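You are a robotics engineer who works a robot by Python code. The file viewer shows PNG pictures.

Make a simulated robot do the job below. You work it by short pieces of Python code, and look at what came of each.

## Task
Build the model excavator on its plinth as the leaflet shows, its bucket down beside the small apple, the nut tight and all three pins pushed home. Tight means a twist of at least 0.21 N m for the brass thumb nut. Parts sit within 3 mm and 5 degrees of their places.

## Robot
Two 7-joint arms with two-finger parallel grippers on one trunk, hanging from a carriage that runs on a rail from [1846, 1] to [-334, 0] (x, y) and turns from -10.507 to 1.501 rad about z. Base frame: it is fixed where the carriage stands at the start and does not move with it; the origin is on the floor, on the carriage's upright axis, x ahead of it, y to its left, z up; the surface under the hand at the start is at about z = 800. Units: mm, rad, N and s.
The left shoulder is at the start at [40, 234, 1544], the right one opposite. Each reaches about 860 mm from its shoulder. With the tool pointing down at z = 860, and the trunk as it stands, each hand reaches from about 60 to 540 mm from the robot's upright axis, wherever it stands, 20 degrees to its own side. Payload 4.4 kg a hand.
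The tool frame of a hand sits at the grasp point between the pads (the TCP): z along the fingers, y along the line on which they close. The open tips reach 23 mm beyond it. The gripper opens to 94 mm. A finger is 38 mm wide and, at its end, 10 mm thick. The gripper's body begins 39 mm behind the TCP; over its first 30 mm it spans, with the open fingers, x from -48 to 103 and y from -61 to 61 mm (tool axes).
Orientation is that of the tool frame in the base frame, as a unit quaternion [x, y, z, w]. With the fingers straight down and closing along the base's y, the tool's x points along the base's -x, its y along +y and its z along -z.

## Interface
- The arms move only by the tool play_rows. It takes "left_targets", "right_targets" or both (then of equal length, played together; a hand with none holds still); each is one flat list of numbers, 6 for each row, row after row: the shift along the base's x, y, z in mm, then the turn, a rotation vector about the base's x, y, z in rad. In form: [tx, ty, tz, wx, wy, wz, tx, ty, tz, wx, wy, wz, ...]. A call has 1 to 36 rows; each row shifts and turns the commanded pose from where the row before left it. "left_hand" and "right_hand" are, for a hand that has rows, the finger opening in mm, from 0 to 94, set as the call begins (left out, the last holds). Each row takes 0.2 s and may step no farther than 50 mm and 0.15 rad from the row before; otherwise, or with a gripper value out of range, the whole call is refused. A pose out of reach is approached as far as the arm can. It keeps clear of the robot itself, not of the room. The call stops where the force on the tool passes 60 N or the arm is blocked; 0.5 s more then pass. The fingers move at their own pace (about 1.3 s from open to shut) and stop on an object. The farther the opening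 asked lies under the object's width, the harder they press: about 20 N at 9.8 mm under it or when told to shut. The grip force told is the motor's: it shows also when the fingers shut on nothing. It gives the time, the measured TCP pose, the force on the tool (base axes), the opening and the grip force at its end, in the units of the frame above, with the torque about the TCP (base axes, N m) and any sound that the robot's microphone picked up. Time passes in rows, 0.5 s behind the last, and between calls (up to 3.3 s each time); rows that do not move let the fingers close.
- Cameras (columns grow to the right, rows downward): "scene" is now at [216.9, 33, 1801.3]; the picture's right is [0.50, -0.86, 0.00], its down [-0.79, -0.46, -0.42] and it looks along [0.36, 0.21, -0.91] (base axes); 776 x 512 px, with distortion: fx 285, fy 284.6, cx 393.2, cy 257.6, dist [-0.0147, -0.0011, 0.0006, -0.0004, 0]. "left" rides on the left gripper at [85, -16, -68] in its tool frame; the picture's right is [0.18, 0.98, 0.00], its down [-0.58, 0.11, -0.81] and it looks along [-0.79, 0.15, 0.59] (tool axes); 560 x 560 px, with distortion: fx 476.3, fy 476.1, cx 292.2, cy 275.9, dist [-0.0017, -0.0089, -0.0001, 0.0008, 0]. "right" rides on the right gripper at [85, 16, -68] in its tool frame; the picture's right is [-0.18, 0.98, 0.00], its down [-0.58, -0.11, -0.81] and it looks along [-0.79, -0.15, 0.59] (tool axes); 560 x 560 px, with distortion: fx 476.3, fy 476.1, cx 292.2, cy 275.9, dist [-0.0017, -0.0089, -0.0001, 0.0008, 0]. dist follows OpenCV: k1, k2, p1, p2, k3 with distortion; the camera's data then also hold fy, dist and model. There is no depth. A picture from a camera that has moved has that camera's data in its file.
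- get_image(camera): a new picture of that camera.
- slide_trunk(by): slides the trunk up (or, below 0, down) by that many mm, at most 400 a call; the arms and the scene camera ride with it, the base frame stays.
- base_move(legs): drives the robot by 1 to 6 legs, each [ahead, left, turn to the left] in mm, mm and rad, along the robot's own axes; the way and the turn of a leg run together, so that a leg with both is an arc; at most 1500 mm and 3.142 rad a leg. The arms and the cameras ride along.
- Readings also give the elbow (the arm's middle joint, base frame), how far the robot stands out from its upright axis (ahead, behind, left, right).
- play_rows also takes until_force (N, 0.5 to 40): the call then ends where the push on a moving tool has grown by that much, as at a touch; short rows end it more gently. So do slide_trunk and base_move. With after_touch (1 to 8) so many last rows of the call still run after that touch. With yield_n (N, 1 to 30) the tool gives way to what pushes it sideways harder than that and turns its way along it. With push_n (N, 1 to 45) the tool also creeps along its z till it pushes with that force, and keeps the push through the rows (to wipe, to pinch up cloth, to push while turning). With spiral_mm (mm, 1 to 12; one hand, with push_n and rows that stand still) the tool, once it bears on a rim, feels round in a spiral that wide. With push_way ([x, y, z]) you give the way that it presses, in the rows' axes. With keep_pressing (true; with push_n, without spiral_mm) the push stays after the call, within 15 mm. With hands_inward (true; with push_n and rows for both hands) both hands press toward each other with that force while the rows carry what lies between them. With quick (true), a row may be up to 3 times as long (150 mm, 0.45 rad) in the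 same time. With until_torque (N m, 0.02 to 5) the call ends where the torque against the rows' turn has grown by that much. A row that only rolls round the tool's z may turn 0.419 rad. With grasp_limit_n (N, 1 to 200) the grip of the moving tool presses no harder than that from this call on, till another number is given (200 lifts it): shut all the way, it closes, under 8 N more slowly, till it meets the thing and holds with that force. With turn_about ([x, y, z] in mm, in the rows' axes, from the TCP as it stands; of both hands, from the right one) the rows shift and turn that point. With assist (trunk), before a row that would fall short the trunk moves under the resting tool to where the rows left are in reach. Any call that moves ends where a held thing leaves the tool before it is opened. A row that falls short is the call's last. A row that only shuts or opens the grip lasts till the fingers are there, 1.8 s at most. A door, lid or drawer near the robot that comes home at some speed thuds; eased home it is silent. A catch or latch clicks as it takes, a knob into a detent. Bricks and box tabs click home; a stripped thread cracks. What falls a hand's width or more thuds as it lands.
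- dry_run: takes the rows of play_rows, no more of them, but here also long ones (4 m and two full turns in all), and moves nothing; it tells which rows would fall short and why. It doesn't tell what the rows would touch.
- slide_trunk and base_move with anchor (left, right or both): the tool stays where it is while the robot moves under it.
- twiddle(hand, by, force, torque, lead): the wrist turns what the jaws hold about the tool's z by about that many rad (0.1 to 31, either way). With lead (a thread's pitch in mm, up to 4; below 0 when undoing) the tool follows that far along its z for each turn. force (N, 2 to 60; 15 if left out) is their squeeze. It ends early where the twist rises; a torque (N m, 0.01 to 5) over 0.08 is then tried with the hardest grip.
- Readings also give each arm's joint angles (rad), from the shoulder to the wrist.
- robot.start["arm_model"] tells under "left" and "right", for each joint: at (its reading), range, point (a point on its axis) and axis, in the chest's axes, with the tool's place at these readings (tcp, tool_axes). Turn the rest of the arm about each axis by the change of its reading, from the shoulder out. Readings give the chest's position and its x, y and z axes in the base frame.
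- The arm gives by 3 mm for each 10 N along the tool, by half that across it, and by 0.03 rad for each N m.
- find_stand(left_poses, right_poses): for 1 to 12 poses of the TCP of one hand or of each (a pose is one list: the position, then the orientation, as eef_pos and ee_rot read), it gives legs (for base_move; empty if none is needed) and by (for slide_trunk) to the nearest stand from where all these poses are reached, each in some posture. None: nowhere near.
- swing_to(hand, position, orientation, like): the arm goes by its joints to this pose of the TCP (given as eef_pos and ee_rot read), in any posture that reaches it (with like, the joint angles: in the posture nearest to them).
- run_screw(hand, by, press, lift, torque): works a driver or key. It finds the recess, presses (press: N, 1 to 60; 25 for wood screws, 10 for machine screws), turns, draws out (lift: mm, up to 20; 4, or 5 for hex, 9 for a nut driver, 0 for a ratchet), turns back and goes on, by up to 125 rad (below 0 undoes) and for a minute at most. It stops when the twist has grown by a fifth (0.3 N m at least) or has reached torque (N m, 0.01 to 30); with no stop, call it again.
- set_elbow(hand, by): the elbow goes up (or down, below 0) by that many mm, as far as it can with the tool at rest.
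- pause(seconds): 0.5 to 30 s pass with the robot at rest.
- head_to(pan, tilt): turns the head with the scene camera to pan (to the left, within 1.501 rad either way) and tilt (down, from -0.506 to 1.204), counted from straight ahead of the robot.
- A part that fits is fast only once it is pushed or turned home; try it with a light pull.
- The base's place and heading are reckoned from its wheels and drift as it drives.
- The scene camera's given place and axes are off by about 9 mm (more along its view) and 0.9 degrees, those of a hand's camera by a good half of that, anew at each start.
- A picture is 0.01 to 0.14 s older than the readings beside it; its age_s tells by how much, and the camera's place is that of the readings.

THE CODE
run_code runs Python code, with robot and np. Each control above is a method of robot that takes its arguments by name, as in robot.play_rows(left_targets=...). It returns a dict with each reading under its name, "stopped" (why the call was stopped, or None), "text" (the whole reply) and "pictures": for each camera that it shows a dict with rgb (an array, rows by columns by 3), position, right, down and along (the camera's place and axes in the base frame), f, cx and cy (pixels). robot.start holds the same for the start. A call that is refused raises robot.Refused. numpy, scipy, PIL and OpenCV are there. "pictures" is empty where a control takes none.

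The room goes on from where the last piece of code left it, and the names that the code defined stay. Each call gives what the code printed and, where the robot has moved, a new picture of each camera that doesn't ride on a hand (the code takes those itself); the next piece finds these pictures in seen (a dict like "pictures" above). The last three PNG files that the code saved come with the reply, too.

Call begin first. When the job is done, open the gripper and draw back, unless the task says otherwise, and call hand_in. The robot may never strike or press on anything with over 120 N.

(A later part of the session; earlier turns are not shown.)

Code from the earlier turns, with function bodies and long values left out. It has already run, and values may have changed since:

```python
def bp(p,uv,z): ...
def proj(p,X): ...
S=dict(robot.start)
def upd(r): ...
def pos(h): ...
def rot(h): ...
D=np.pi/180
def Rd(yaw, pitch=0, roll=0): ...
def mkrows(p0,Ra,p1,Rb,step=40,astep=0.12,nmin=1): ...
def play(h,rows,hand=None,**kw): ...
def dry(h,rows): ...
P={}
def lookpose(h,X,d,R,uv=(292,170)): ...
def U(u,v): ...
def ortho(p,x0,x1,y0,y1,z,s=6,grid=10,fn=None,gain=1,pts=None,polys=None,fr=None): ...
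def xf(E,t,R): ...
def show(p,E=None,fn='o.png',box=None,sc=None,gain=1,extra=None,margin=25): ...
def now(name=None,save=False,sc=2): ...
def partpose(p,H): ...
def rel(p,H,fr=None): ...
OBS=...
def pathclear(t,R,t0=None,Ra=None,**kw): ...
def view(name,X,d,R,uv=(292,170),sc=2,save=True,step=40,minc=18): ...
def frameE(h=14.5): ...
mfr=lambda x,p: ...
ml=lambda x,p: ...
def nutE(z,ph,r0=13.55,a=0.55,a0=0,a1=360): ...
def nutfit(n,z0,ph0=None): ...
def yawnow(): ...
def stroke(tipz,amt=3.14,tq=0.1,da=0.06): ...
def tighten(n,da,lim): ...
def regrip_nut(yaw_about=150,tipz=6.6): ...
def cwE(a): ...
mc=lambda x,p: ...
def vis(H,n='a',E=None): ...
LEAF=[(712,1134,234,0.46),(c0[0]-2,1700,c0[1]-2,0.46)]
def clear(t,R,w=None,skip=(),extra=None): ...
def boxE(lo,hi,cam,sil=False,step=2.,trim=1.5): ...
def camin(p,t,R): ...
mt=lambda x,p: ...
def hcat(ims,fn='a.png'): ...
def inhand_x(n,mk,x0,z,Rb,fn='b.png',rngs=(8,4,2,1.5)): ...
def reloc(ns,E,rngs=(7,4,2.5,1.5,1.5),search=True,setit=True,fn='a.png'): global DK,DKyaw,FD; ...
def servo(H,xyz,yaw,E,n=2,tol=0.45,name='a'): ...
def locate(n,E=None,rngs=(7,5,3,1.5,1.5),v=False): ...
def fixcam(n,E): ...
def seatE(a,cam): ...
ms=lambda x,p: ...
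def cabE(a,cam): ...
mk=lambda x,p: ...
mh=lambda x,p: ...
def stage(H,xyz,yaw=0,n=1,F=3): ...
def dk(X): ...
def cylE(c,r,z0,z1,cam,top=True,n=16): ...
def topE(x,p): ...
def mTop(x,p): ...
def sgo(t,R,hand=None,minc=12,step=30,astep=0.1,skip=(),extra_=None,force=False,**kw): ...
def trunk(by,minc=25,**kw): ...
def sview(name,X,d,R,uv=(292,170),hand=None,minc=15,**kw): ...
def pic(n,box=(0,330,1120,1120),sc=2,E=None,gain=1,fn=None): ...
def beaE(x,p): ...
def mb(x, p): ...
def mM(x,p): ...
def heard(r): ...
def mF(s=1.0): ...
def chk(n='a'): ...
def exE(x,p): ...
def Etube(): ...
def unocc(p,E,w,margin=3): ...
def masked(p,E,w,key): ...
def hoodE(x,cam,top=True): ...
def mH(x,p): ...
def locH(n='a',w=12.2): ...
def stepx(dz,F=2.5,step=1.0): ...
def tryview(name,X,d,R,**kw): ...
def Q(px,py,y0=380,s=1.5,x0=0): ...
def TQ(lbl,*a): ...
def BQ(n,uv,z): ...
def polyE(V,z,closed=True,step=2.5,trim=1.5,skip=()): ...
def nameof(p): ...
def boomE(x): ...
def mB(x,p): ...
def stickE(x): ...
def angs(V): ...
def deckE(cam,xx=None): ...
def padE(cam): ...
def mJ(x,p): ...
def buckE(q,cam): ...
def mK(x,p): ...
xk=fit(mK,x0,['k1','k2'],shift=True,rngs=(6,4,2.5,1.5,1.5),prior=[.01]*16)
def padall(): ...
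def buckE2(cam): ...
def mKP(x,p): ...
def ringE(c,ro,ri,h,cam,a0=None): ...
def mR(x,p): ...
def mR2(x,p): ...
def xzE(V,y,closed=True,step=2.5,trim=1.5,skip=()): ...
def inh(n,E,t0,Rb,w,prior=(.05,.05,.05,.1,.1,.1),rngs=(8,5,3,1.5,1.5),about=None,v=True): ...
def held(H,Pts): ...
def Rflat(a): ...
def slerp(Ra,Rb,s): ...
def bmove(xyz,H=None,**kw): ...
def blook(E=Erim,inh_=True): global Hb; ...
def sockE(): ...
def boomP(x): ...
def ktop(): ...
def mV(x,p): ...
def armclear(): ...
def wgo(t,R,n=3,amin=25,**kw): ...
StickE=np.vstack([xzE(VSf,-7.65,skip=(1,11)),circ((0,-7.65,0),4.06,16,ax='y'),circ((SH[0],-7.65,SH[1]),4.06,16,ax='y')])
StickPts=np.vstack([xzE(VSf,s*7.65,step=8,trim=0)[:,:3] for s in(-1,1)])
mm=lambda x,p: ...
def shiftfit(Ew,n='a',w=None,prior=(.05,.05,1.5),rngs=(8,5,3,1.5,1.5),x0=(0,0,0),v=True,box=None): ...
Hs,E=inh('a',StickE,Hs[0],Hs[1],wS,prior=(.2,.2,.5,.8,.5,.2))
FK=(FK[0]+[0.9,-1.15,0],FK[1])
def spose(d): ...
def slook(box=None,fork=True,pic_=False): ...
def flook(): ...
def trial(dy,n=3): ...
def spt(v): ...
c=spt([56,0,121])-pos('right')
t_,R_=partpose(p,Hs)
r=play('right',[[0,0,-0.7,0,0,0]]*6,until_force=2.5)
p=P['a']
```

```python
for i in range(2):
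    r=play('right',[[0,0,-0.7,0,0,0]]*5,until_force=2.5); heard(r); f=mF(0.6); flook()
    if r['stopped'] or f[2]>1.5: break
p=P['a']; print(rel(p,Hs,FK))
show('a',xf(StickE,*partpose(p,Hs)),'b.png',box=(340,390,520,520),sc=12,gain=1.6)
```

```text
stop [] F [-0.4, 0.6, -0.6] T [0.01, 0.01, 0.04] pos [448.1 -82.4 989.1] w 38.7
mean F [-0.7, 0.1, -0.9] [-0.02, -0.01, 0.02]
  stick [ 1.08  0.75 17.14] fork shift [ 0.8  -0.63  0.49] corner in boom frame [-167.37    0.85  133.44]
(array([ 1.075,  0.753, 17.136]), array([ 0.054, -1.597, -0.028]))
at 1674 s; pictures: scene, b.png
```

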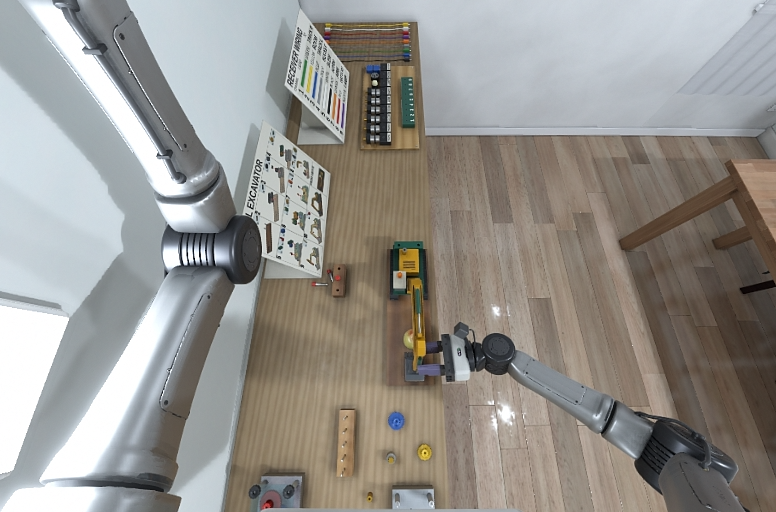

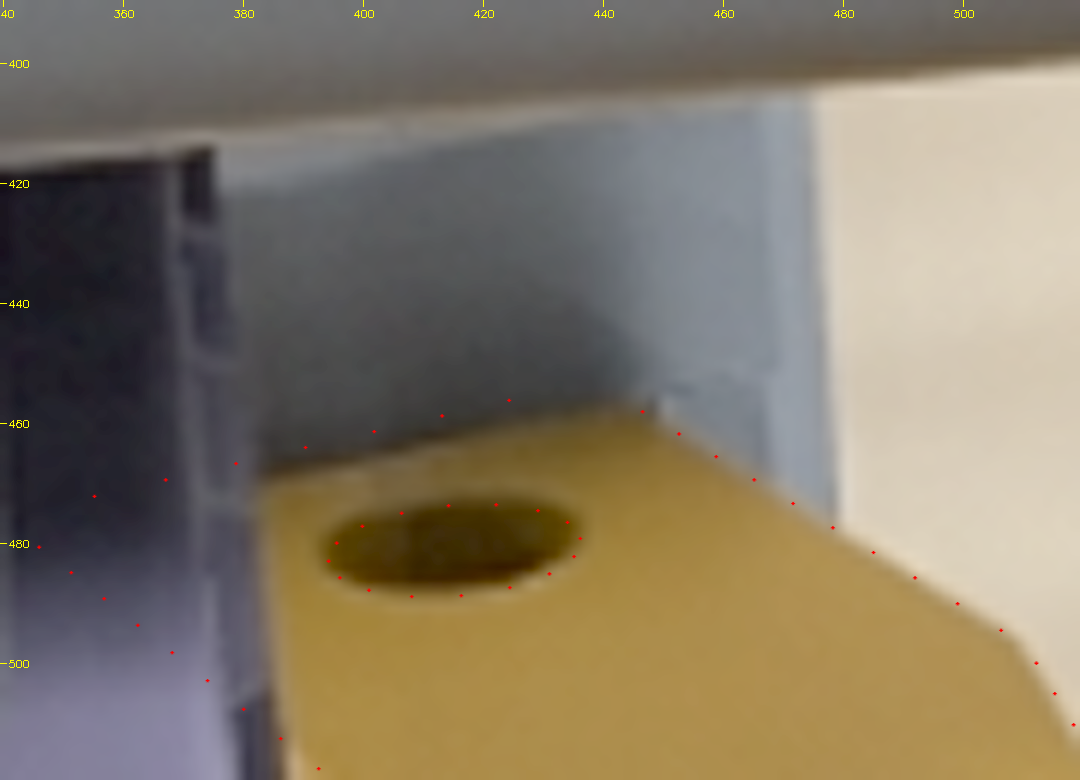

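```python
for i in range(4):
    r=play('right',[[0,0,-0.8,0,0,0]]*5,until_force=3.5); heard(r); f=mF(0.6); flook()
    if f[2]>1.8: break
p=P['a']; print(rel(p,Hs,FK))
show('a',xf(StickE,*partpose(p,Hs)),'a.png',box=(0,380,900,1120),sc=3)
```

```text
ran [] F [-0.8, 1.0, 0.0] T [-0.03, 0.04, 0.0] pos [446.7 -83.  985.1] w 38.7
mean F [-1.1, -0.8, -0.7] [-0.04, -0.01, 0.01]
  stick [-0.51  0.7  13.14] fork shift [-0.83 -0.58  0.81] corner in boom frame [-167.41    0.95  129.13]
   ran [] F [-0.5, -0.1, -0.8] T [-0.02, 0.01, 0.01] pos [446.5 -83.8 980.9] w 38.7
mean F [-0.5, -0.1, -1.1] [0.01, 0.04, 0.05]
  stick [0.1  0.35 7.61] fork shift [-0.31 -1.16 -0.62] corner in boom frame [-167.53    1.12  125.1 ]
   ran [] F [-0.6, 0.3, 0.0] T [-0.03, 0.03, 0.02] pos [445.9 -84.2 977.7] w 38.7
mean F [1.2, -0.6, -0.6] [-0.02, 0.03, 0.02]
  stick [-0.66  0.12  4.95] fork shift [-0.23 -1.83  0.11] corner in boom frame [-168.28    1.63  121.65]
   ran [] F [0.2, 1.5, -0.7] T [-0.04, -0.02, 0.0] pos [447.7 -82.3 974.4] w 38.7
mean F [0.5, 0.4, -0.2] [0.02, -0.01, 0.02]
  stick [1.27 1.61 2.36] fork shift [ 1.83 -0.72  2.14] corner in boom frame [-168.75    1.95  117.16]
(array([1.271, 1.612, 2.363]), array([-0.038, -1.741,  0.036]))
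at 1683 s; pictures: scene, a.png
```

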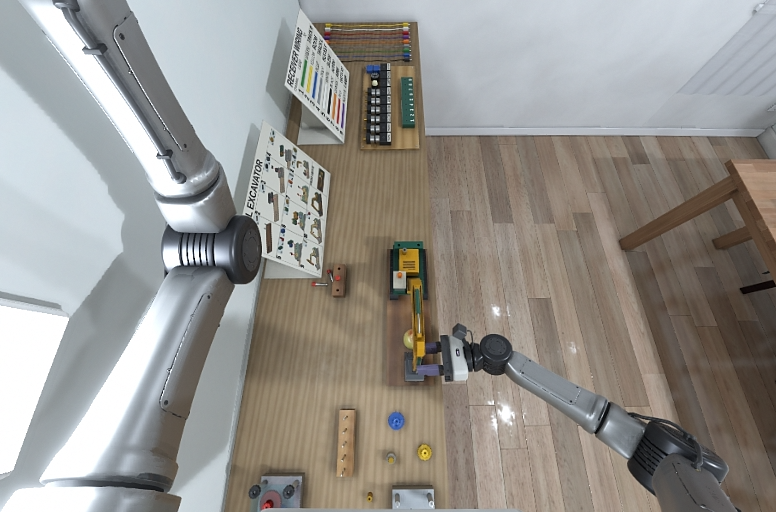

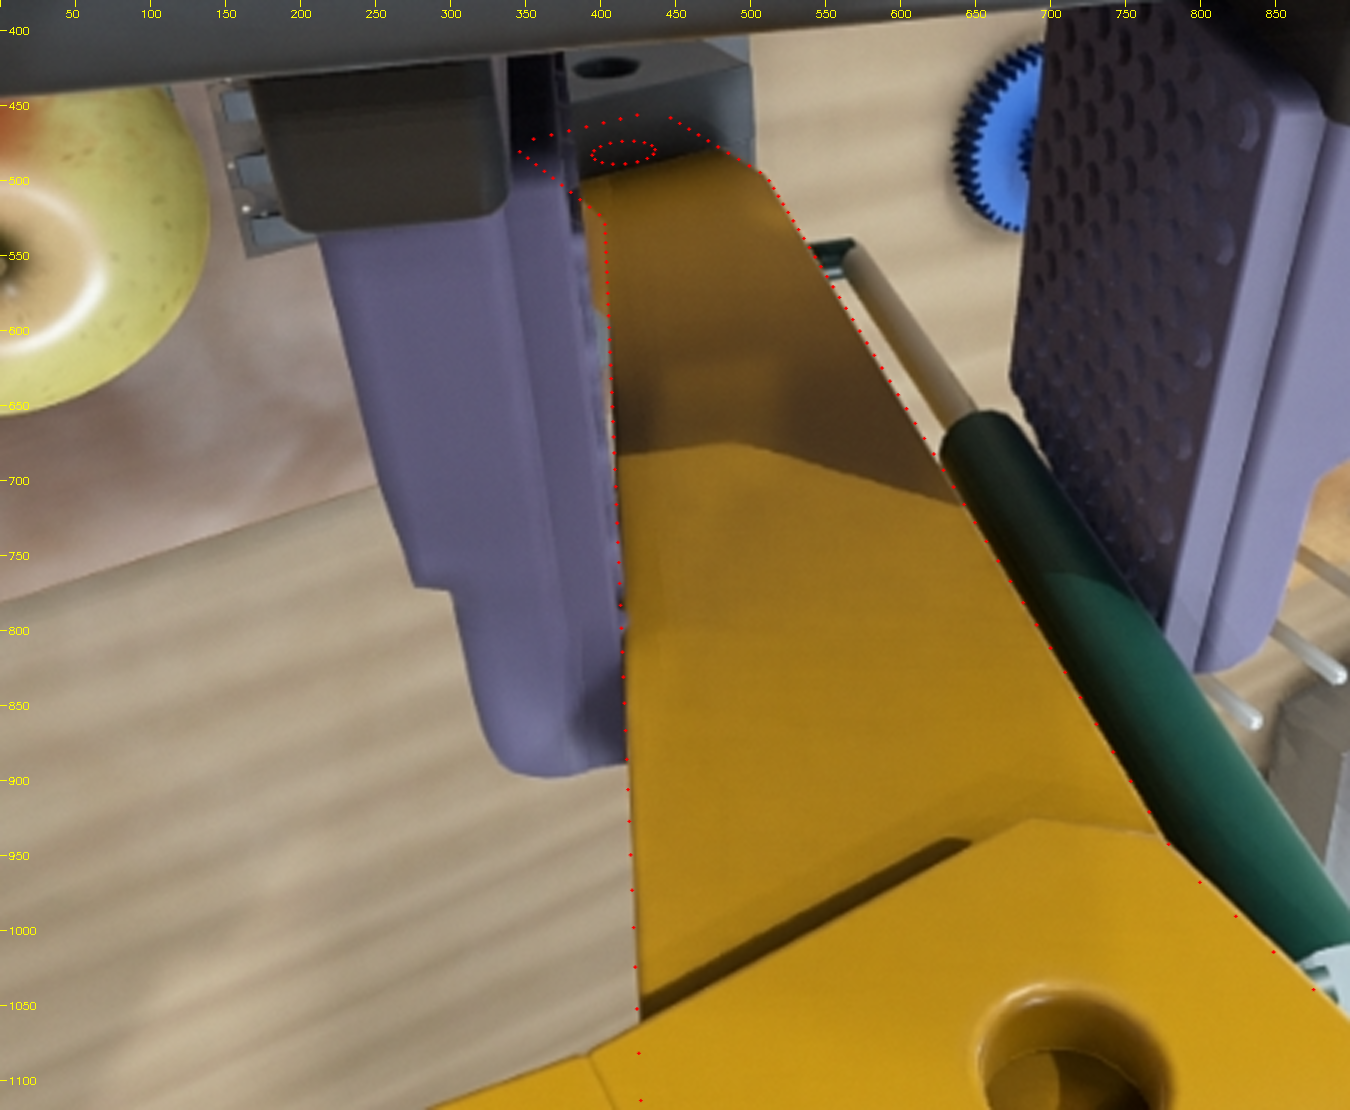

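```python
for i in range(3):
    r=play('right',[[0,0,-0.4,0,0,0]]*4,until_force=3.5); heard(r); f=mF(0.8); flook()
    if f[2]>1.5: break
p=P['a']; print(rel(p,Hs,FK))
show('a',xf(StickE,*partpose(p,Hs)),'a.png',box=(0,380,900,1120),sc=3)
```

```text
ran [] F [-0.5, 0.2, -0.8] T [0.01, 0.0, 0.02] pos [446.6 -84.  972.2] w 38.7
mean F [-1.4, 0.1, -1.1] [-0.01, -0.01, 0.05]
  stick [ 0.31 -0.41 -0.71] fork shift [-0.16 -1.3   0.41] corner in boom frame [-167.72    0.48  115.8 ]
   stop [] F [0.0, -0.3, 0.5] T [0.03, -0.01, -0.02] pos [447.5 -82.6 971.7] w 38.7
mean F [0.5, -0.6, -0.3] [0.01, 0.01, -0.01]
  stick [ 0.72  0.48 -0.99] fork shift [-0.1  -0.11 -0.02] corner in boom frame [-167.29    0.2   115.91]
   stop [] F [0.1, -0.2, 1.3] T [0.01, 0.01, 0.0] pos [447.5 -82.6 971.8] w 38.7
mean F [-1.2, -0.1, 0.8] [-0.02, 0.06, -0.01]
  stick [ 0.71  0.47 -1.  ] fork shift [ 0.66 -1.31  0.74] corner in boom frame [-168.07    1.39  115.15]
(array([ 0.713,  0.466, -0.996]), array([-0.029, -1.691,  0.051]))
at 1691 s; pictures: scene, a.png
```

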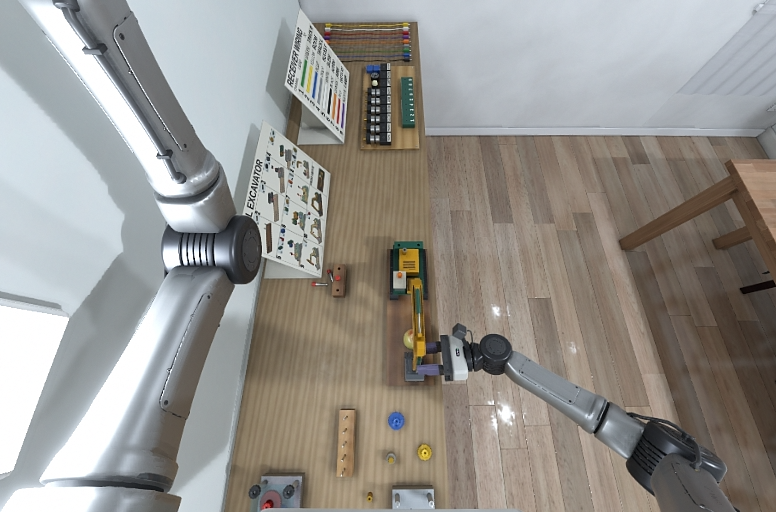

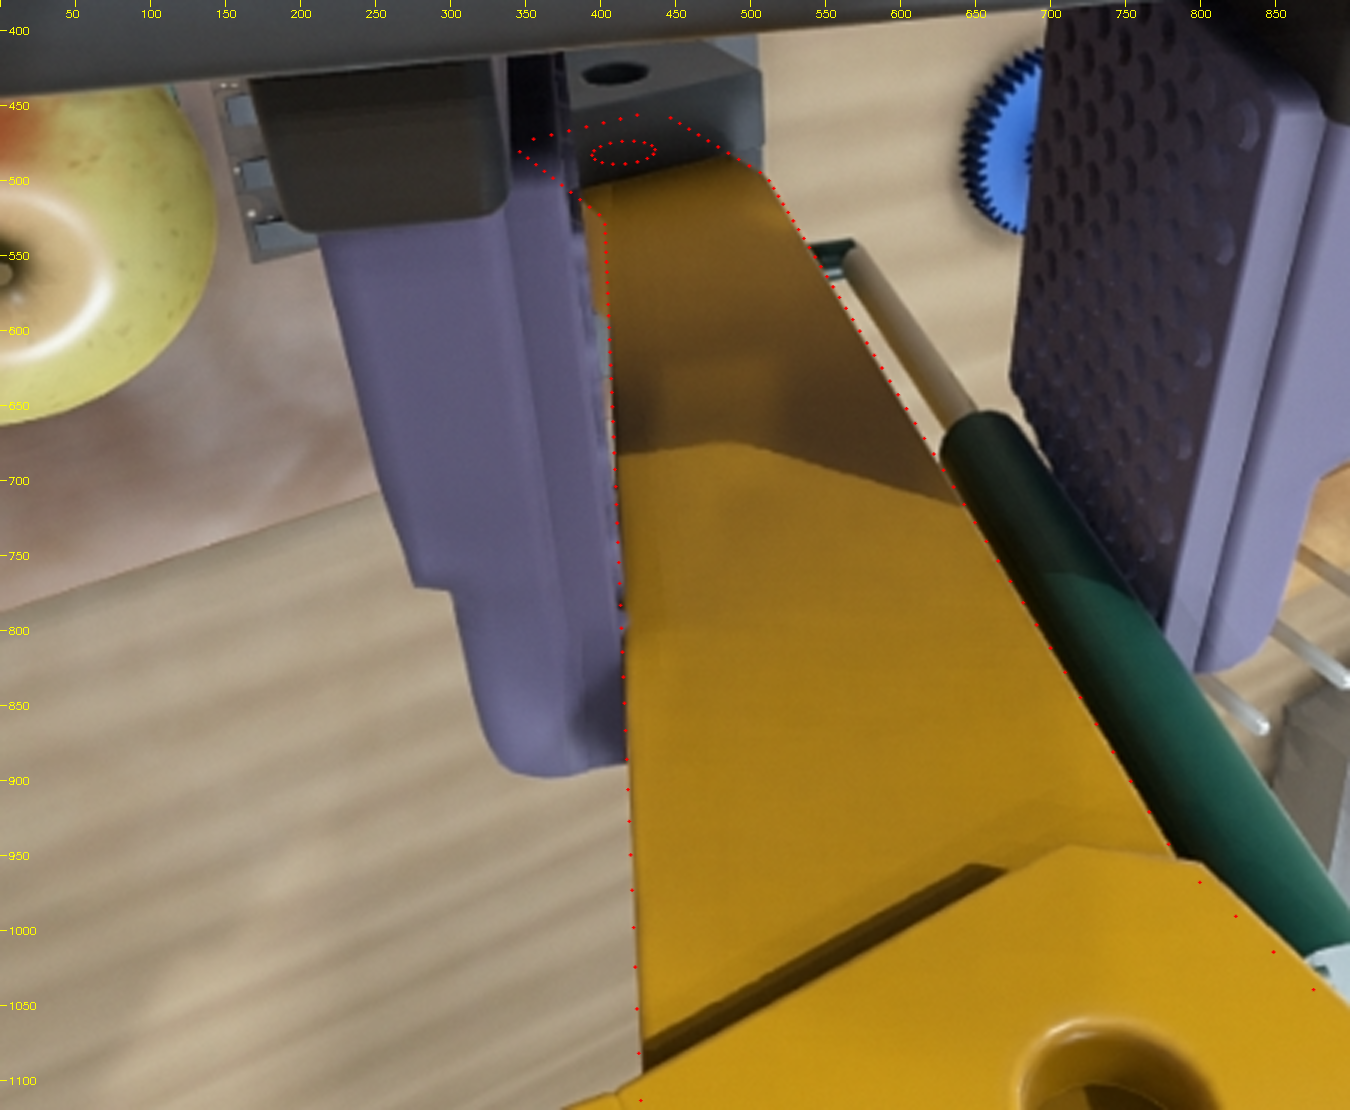

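```python
r=play('right',[[0,0,0,0,0,0]]*5,hand=56); heard(r); mF(0.5)
now('a'); pic('a',box=(0,380,1120,1120),sc=2)
z=rot('right')[:,2]
r=play('right',[list(-z*6)+[0,0,0]]*10,until_force=3); heard(r)
now('s1'); pic('s1',box=(0,300,1120,1120),sc=2)
```

```text
ran [] F [-0.9, 0.6, -0.2] T [0.0, 0.02, -0.02] pos [447.5 -82.6 971.8] w 55.9
mean F [-0.3, -0.2, -0.4] [0.0, -0.01, -0.01]
   ran [] F [0.1, -0.2, 1.0] T [0.02, -0.03, -0.02] pos [ 448.7 -142.9  980.3] w 55.9
at 1697 s; pictures: scene, a.png, s1.png
```

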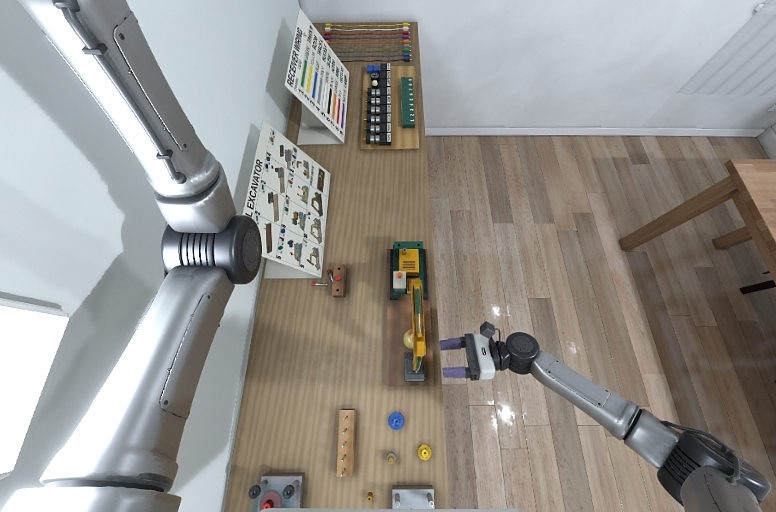

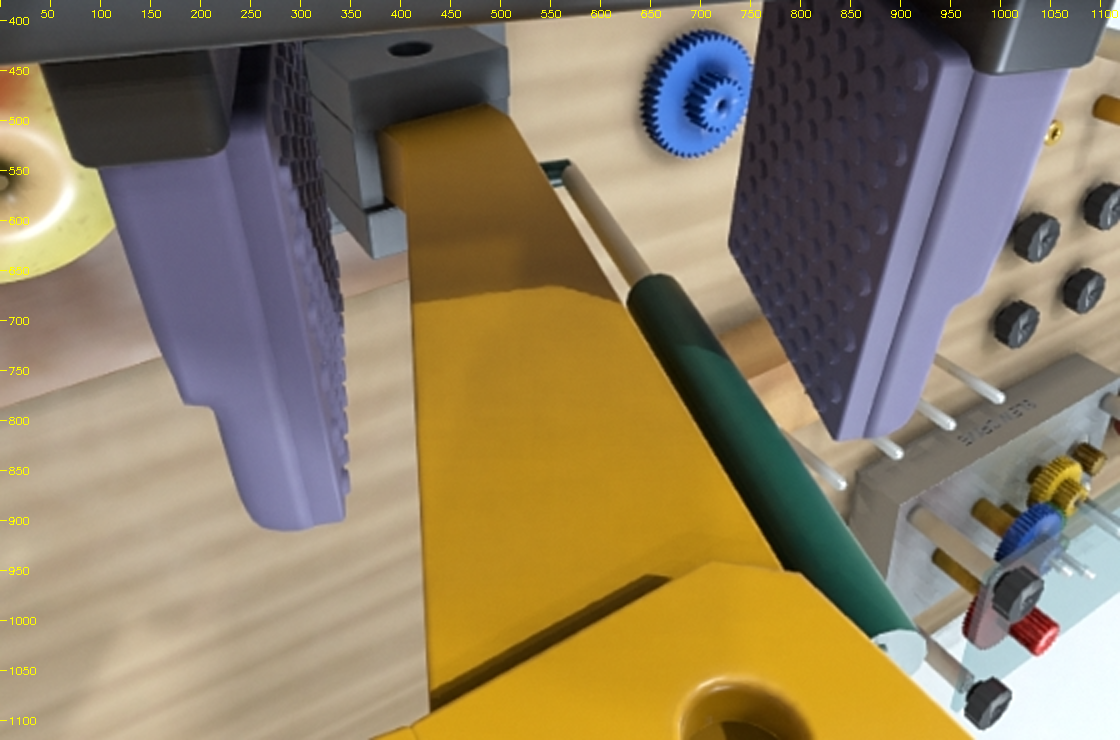

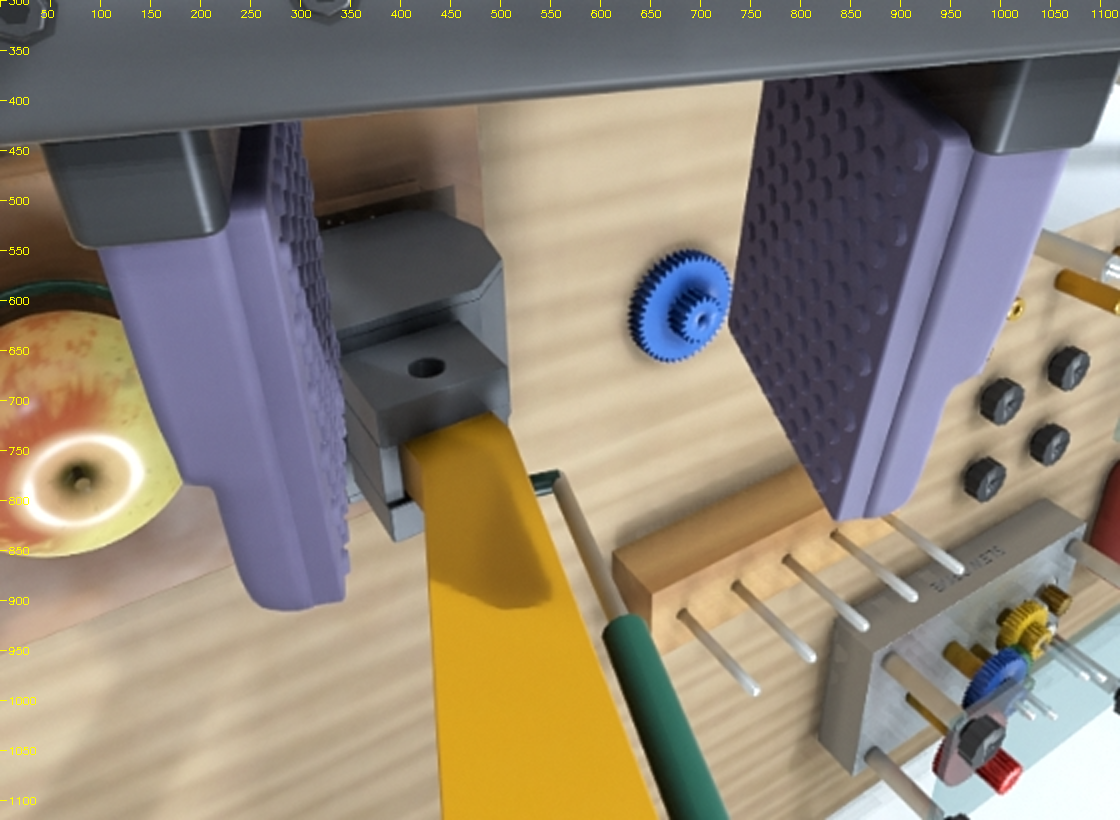

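```python
OBS['stickL']=[405,462,-72,-53,975]; OBS['stickU']=[425,490,-72,-53,1072,960]
sgo([462,-260,1020],rot('right'),minc=10,step=15,until_force=6)
for R_ in (Rd(0,0,60),Rd(45,30,30),Rd(90,45)):
    sgo([462,-270,1030],R_,hand=56); print(armclear())
print(lookpose('right',[467.5,-75,1027],110,Rd(90,45),(292,170)), lookpose('right',[432,-81,893.4],110,Rd(90,45),(292,170)))
```

```text
((280.7, 'boomU'), [217.0, -556.0, 1270.0])
((257.6, 'boomU'), [234.0, -563.0, 1277.0])
((261.0, 'boomU'), [225.0, -564.0, 1278.0])
[ 470.039  -75.684 1047.129] [434.539 -81.684 913.529]
at 1711 s; pictures: scene
```

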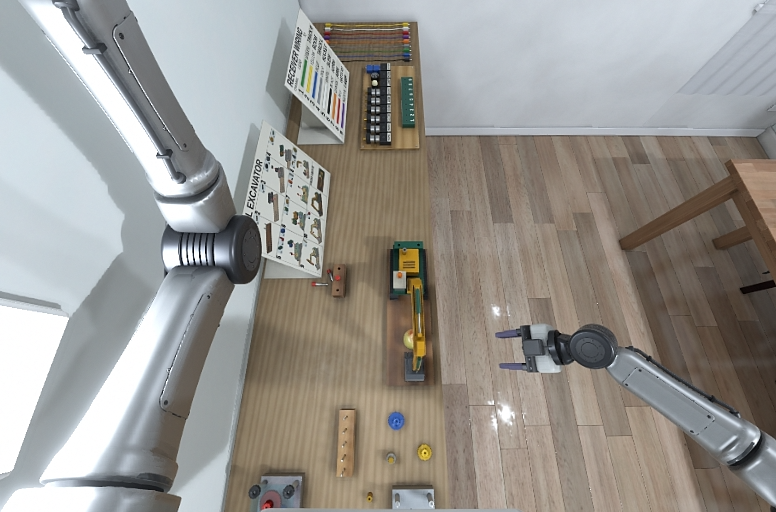

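```python
def axview(name,X,d,R=Rd(90,45),hand=70,minc=12,**kw):
    p=now(); off=p['tR'].T@(p['position']-p['tp'])
    t=np.array(X,float)+[0,-d,0]-R@off; sgo(t,R,hand=hand,minc=minc,**kw); mF(0.5); p=now(name); print(name,'cam',p['position'].round(1),'tcp',p['tp'].round(1),clear(p['tp'],p['tR'])); return p
def zoom(name,X,fn,r=60,sc=8,gain=1.3,E=None,extra=None):
    u,v=1119-2*proj(P[name],np.array([X],float))[0]; show(name,E,fn,box=(max(0,u-r),max(0,v-r),min(1120,u+r),min(1120,v+r)),sc=sc,gain=gain,extra=extra)
axview('h1',[467.5,-75,1027],155); pic('h1',box=(0,380,1120,1120),sc=2); zoom('h1',[467.5,-75,1027],'z1.png',r=60,sc=14)
axview('h2',[432,-81,893.4],165); zoom('h2',[432,-81,893.4],'z2.png',r=60,sc=14)
```

```text
mean F [-0.4, -0.4, 0.7] [0.01, 0.02, 0.02]
h1 cam [ 466.3 -229.8 1027.1] tcp [ 486.1 -121.1 1037.8] (12.5, 'boomU')
mean F [-0.5, 0.6, -0.7] [0.0, -0.03, -0.02]
h2 cam [ 432.3 -244.3  895.7] tcp [ 452.2 -135.5  905.2] (24.9, 'bucket')
at 1717 s; pictures: scene, h1.png, z1.png, z2.png
```

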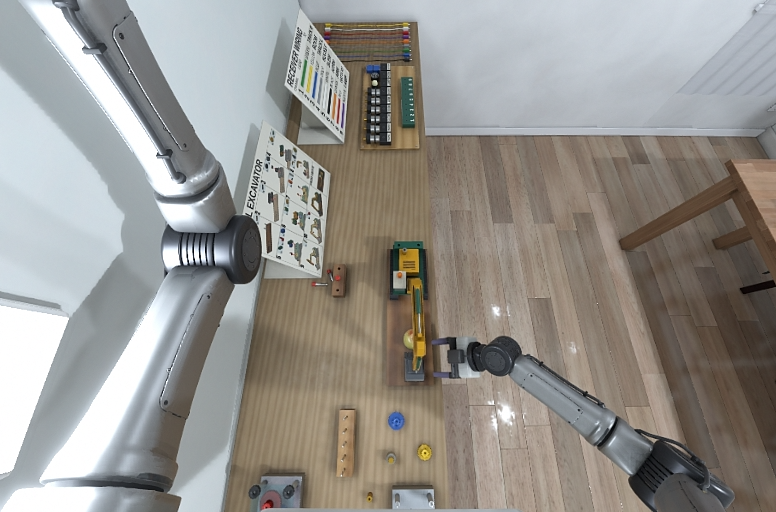

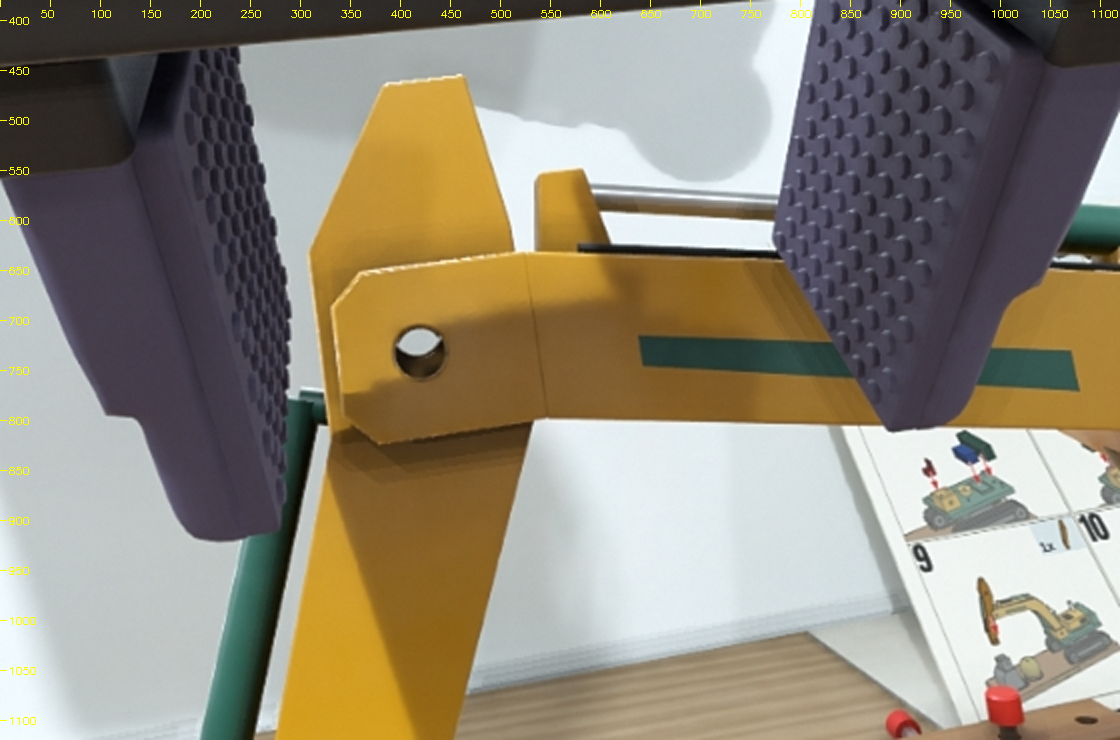

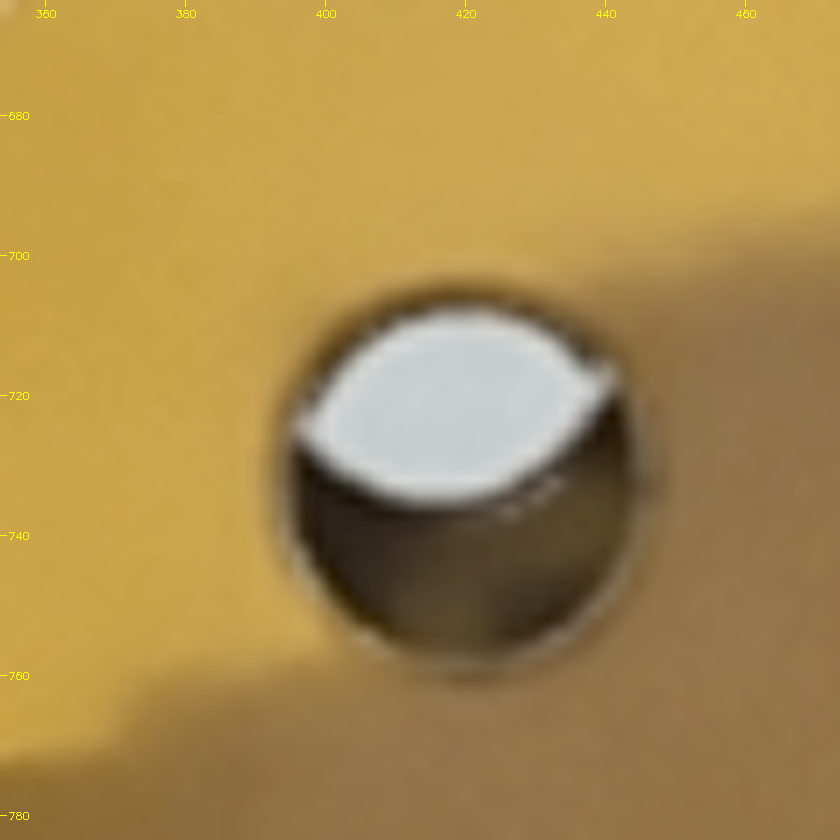

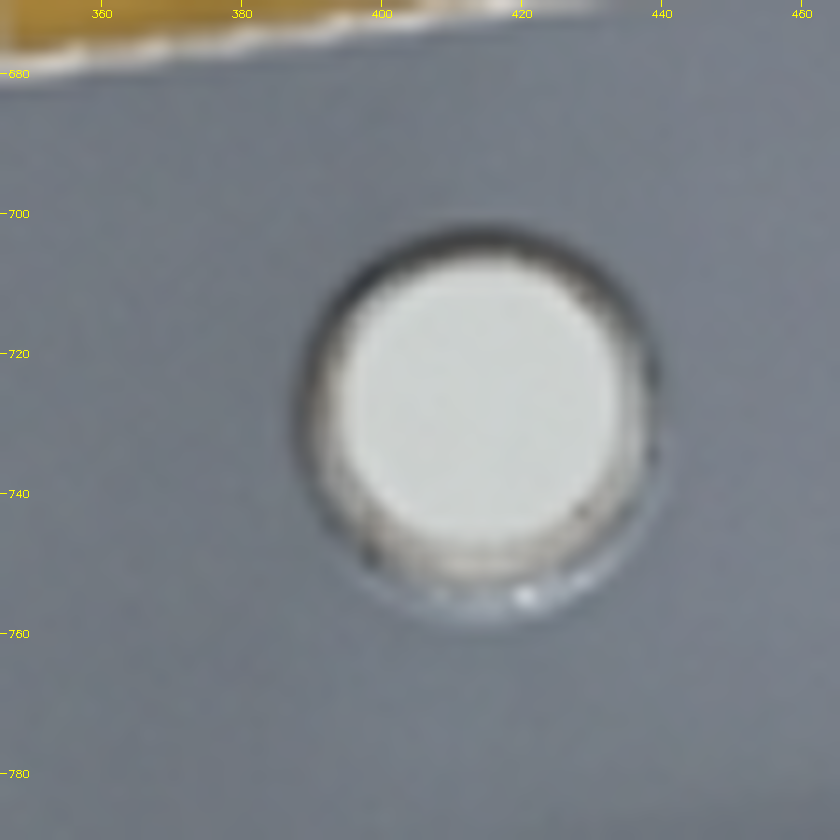

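```python
for n in('o2','o4'):
    p=P[n]; print(n,p['tp'].round(1),p['tR'].round(2),p['position'].round(1)); pic(n,box=(0,380,1120,1120),sc=3)
ortho('o4',630,770,140,290,806,s=7,fn='o.png')
print(LEAF)
```

```text
o2 [509.3 229.  952.6] [[-0.96 -0.22 -0.16]
 [-0.26  0.93  0.27]
 [ 0.09  0.31 -0.95]] [ 435.2  205.9 1032. ]
o4 [628.  184.1 962.7] [[-0.85 -0.47 -0.25]
 [-0.49  0.87  0.02]
 [ 0.21  0.14 -0.97]] [ 564.6  158.6 1050.3]
[(712, 1132.5, 234, 0.46), (np.float64(1282.7388297931425), 1700, np.float64(188.2135293679276), 0.46)]
at 1717 s; pictures: o2.png, o4.png, o.png
```

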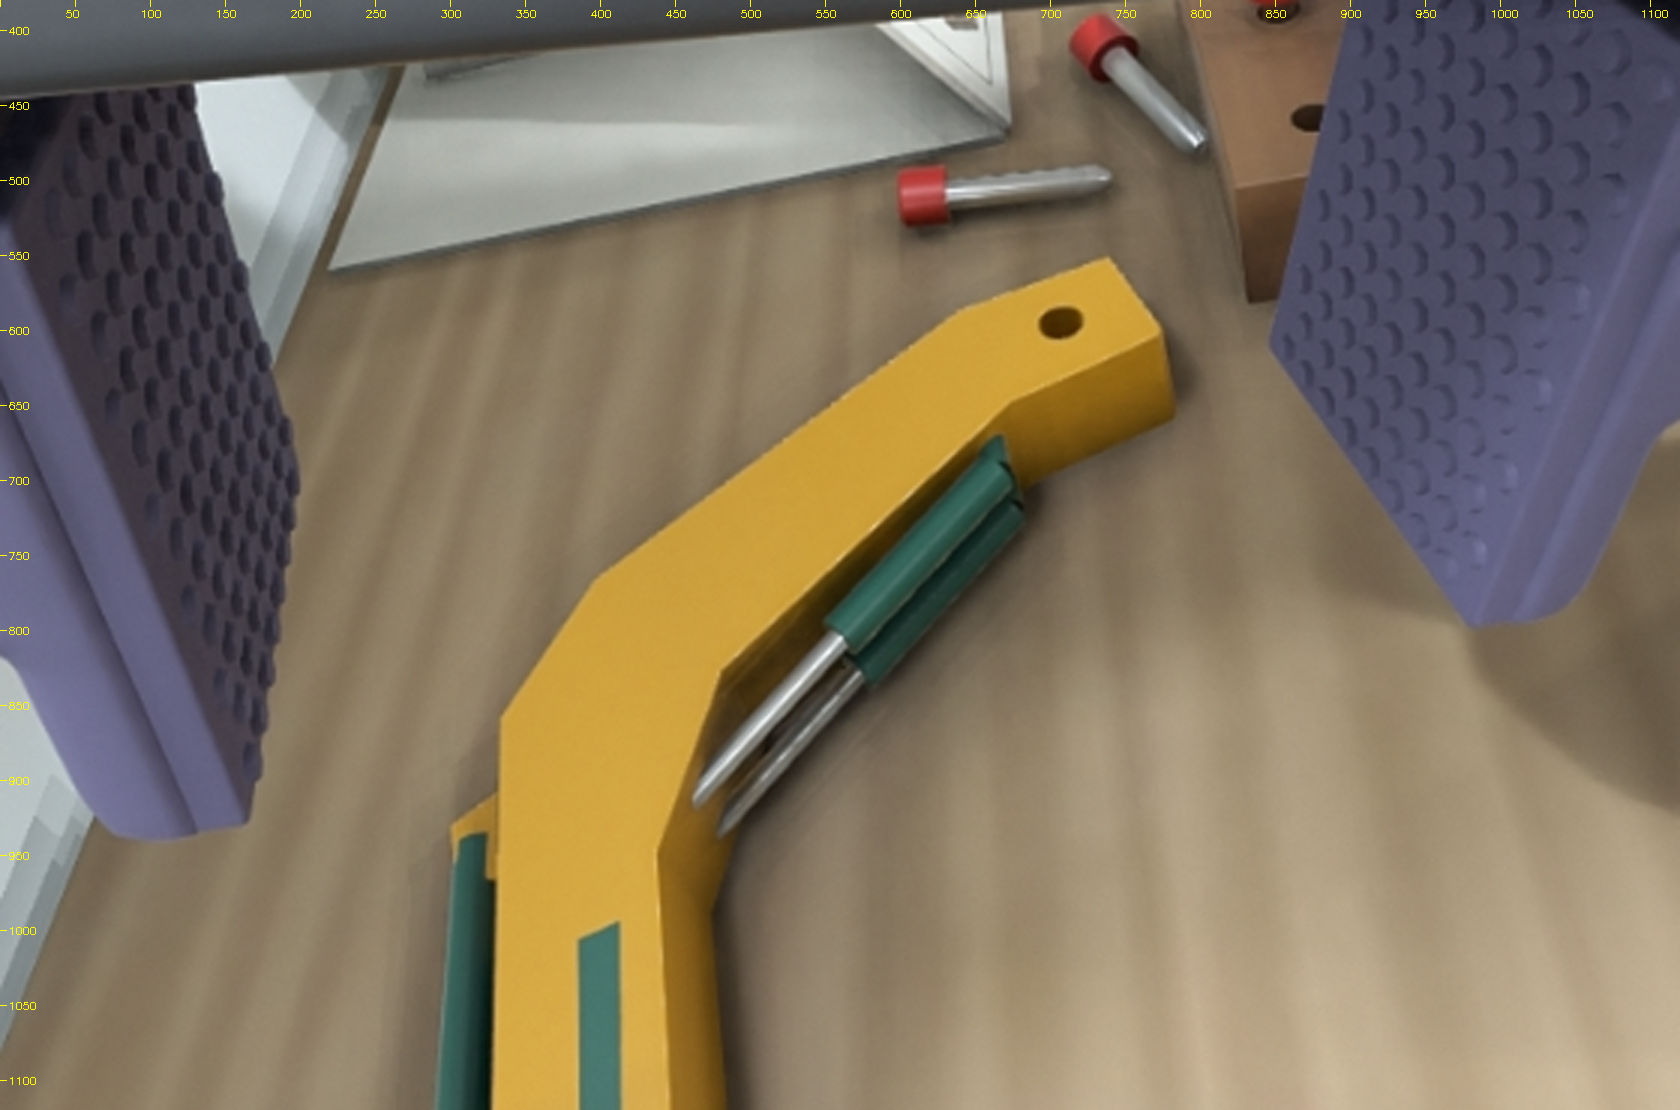

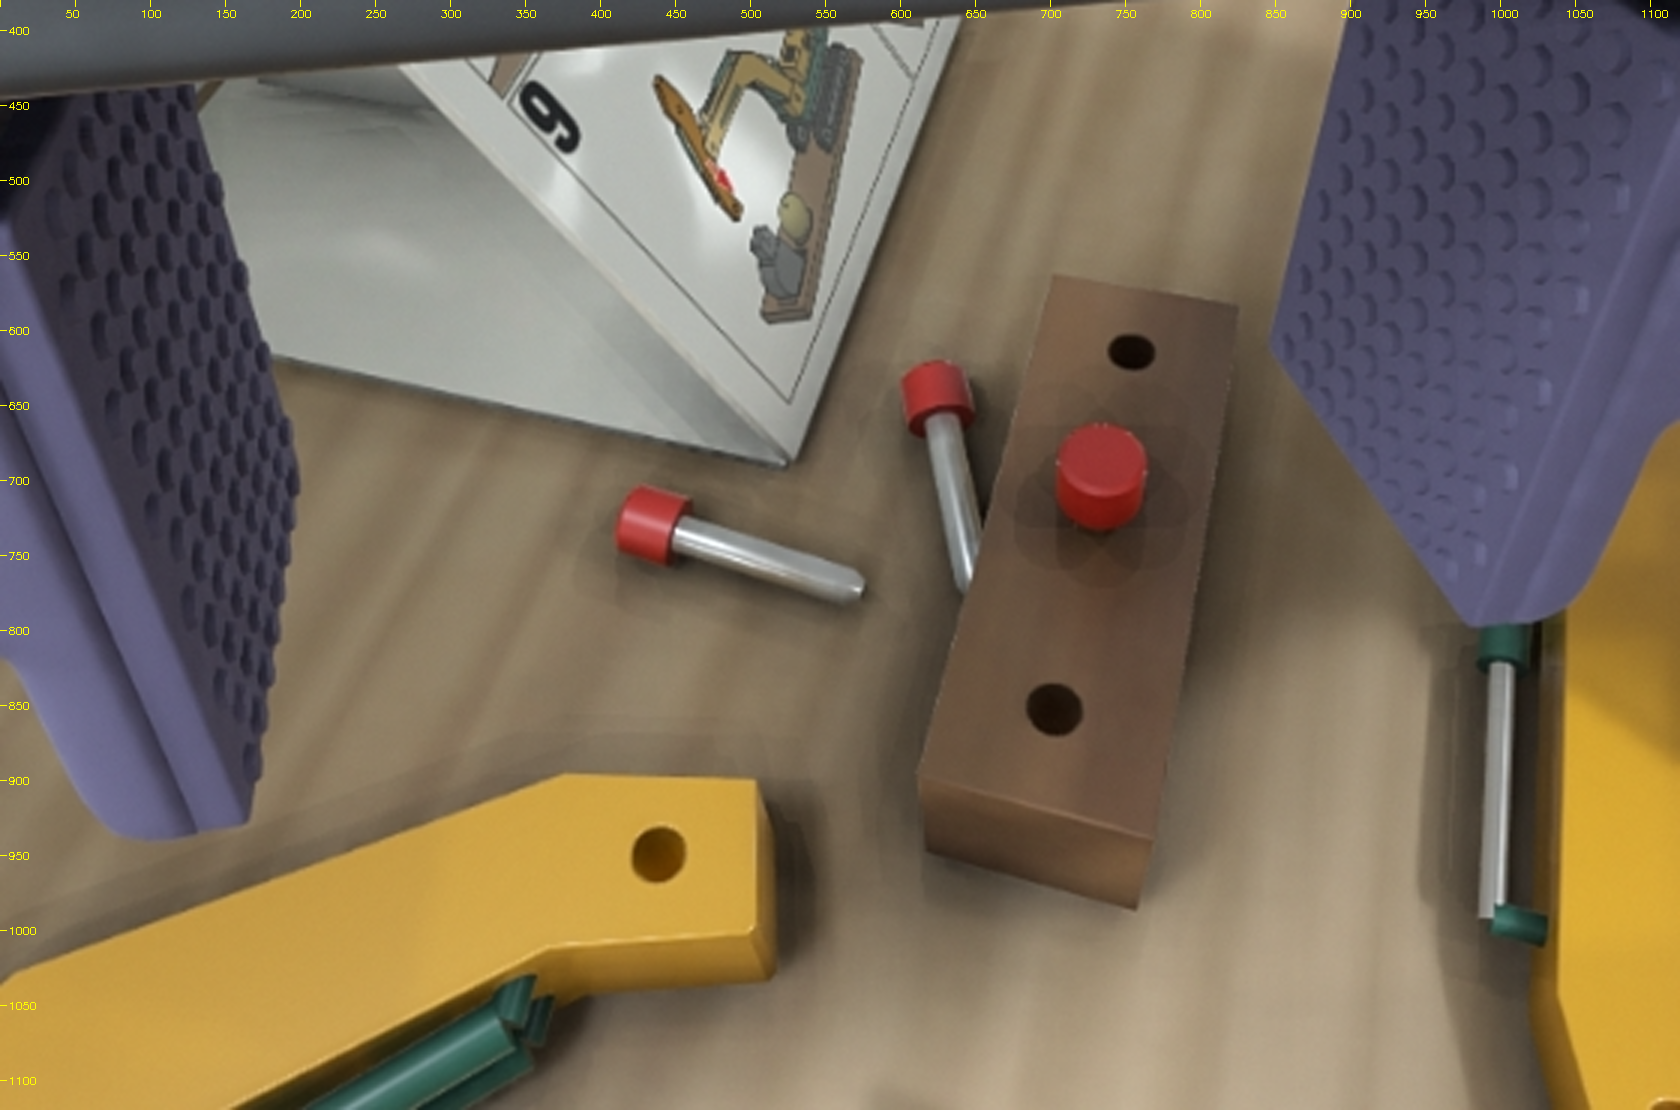

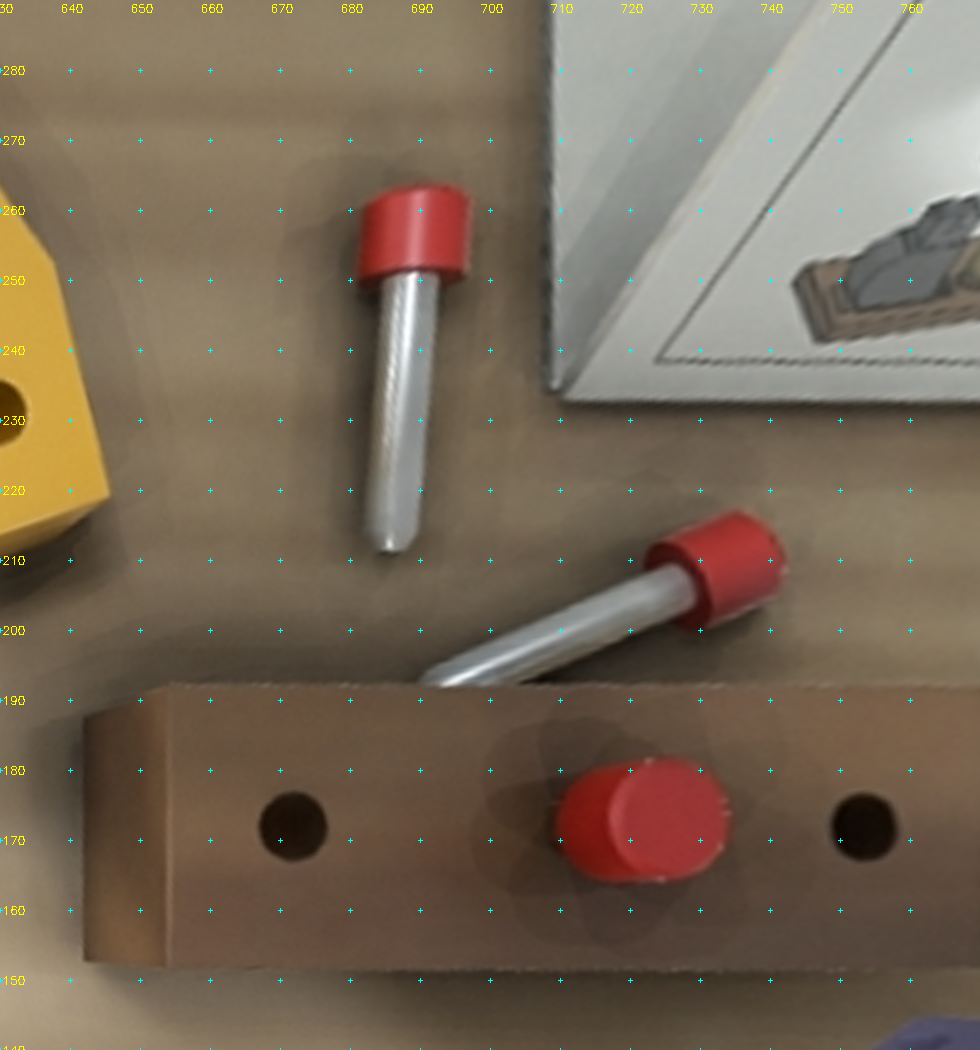

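```python
sgo([462,-270,1010],Rd(90,45),hand=40)
sgo([480,-260,1010],Rd(20,0))
r=upd(robot.base_move(legs=[[400,0,0]])); print(r['stopped'],S['robot x, y, heading'],pos('right'),S['chest position'])
trunk(-20)
print(armclear())
for R_ in (Rd(0),Rd(30),Rd(60),Rd(90)):
    print(dry('right',mkrows(pos('right'),rot('right'),[820,100,1000],R_,45,0.14)+mkrows(np.array([820,100,1000.]),R_,[685,170,950],R_,45,0.14)+mkrows(np.array([685,170,950.]),R_,[685,170,862],R_,45,0.14))[:400])
```

```text
None [594.9, -1.3, -0.005] [ 883.1 -260.1 1008.3] [593.5, 1.6, 1459.7]
right t 1726.3 pos [ 882.9 -260.6  989.2] yaw 20.6 z [ 0.    -0.002 -1.   ] F [-0.3, 0.0, 0.1] T [0.04, 0.02, -0.04] w 40.2 gf 0.1 stop None
    j [-0.016, 0.796, -0.632, 2.164, 0.602, -1.602, 0.469] elb [651.3, -488.7, 1164.9] out [637.0, 94.0, 305.0, 571.0] base [595.3, -1.3, -0.005] chest z 1442.6
((246.6, 'cw'), [651.0, -489.0, 1165.0])
every row is in reach
every row is in reach
every row is in reach
every row is in reach
at 1726 s; pictures: scene
```

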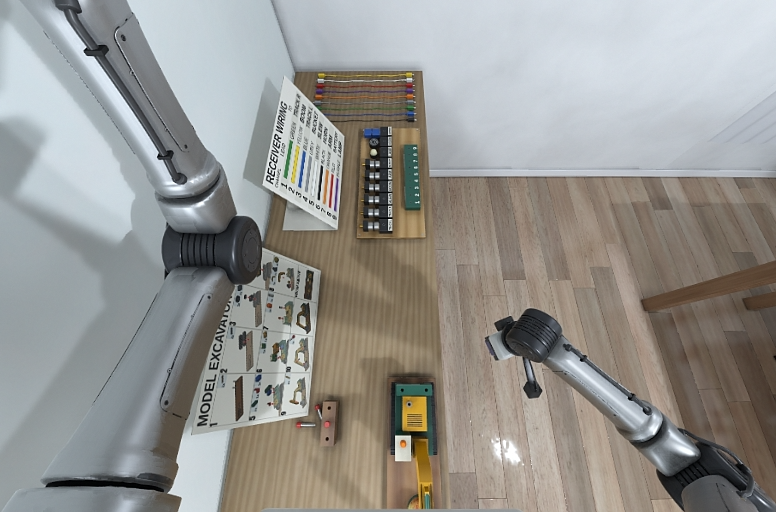

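```python
wgo([860,60,1020],Rd(45,10),n=3,hand=94)
wgo([720,140,960],Rd(60,10),n=3)
mF(0.5); now('p1'); pic('p1',box=(0,380,1120,1120),sc=3)
wgo([690,170,930],Rd(10,0),n=2)
mF(0.5); now('p2'); pic('p2',box=(0,380,1120,1120),sc=3)
```

```text
at [ 857.7   61.  1018. ] arm ((98.8, 'boomU'), [729.0, -249.0, 1081.0])
Traceback (most recent call last):
  File "code240", line 2, in <module>
    wgo([720,140,960],Rd(60,10),n=3)
    ~~~^^^^^^^^^^^^^^^^^^^^^^^^^^^^^
  File "code202", line 18, in wgo
    if a[0][0]<amin: raise RuntimeError('arm near %s'%(a,))
                     ^^^^^^^^^^^^^^^^^^^^^^^^^^^^^^^^^^^^^^
RuntimeError: arm near ((-2.4, 'boomU'), [674.0, -203.0, 1067.0])
at 1733 s; pictures: scene
```

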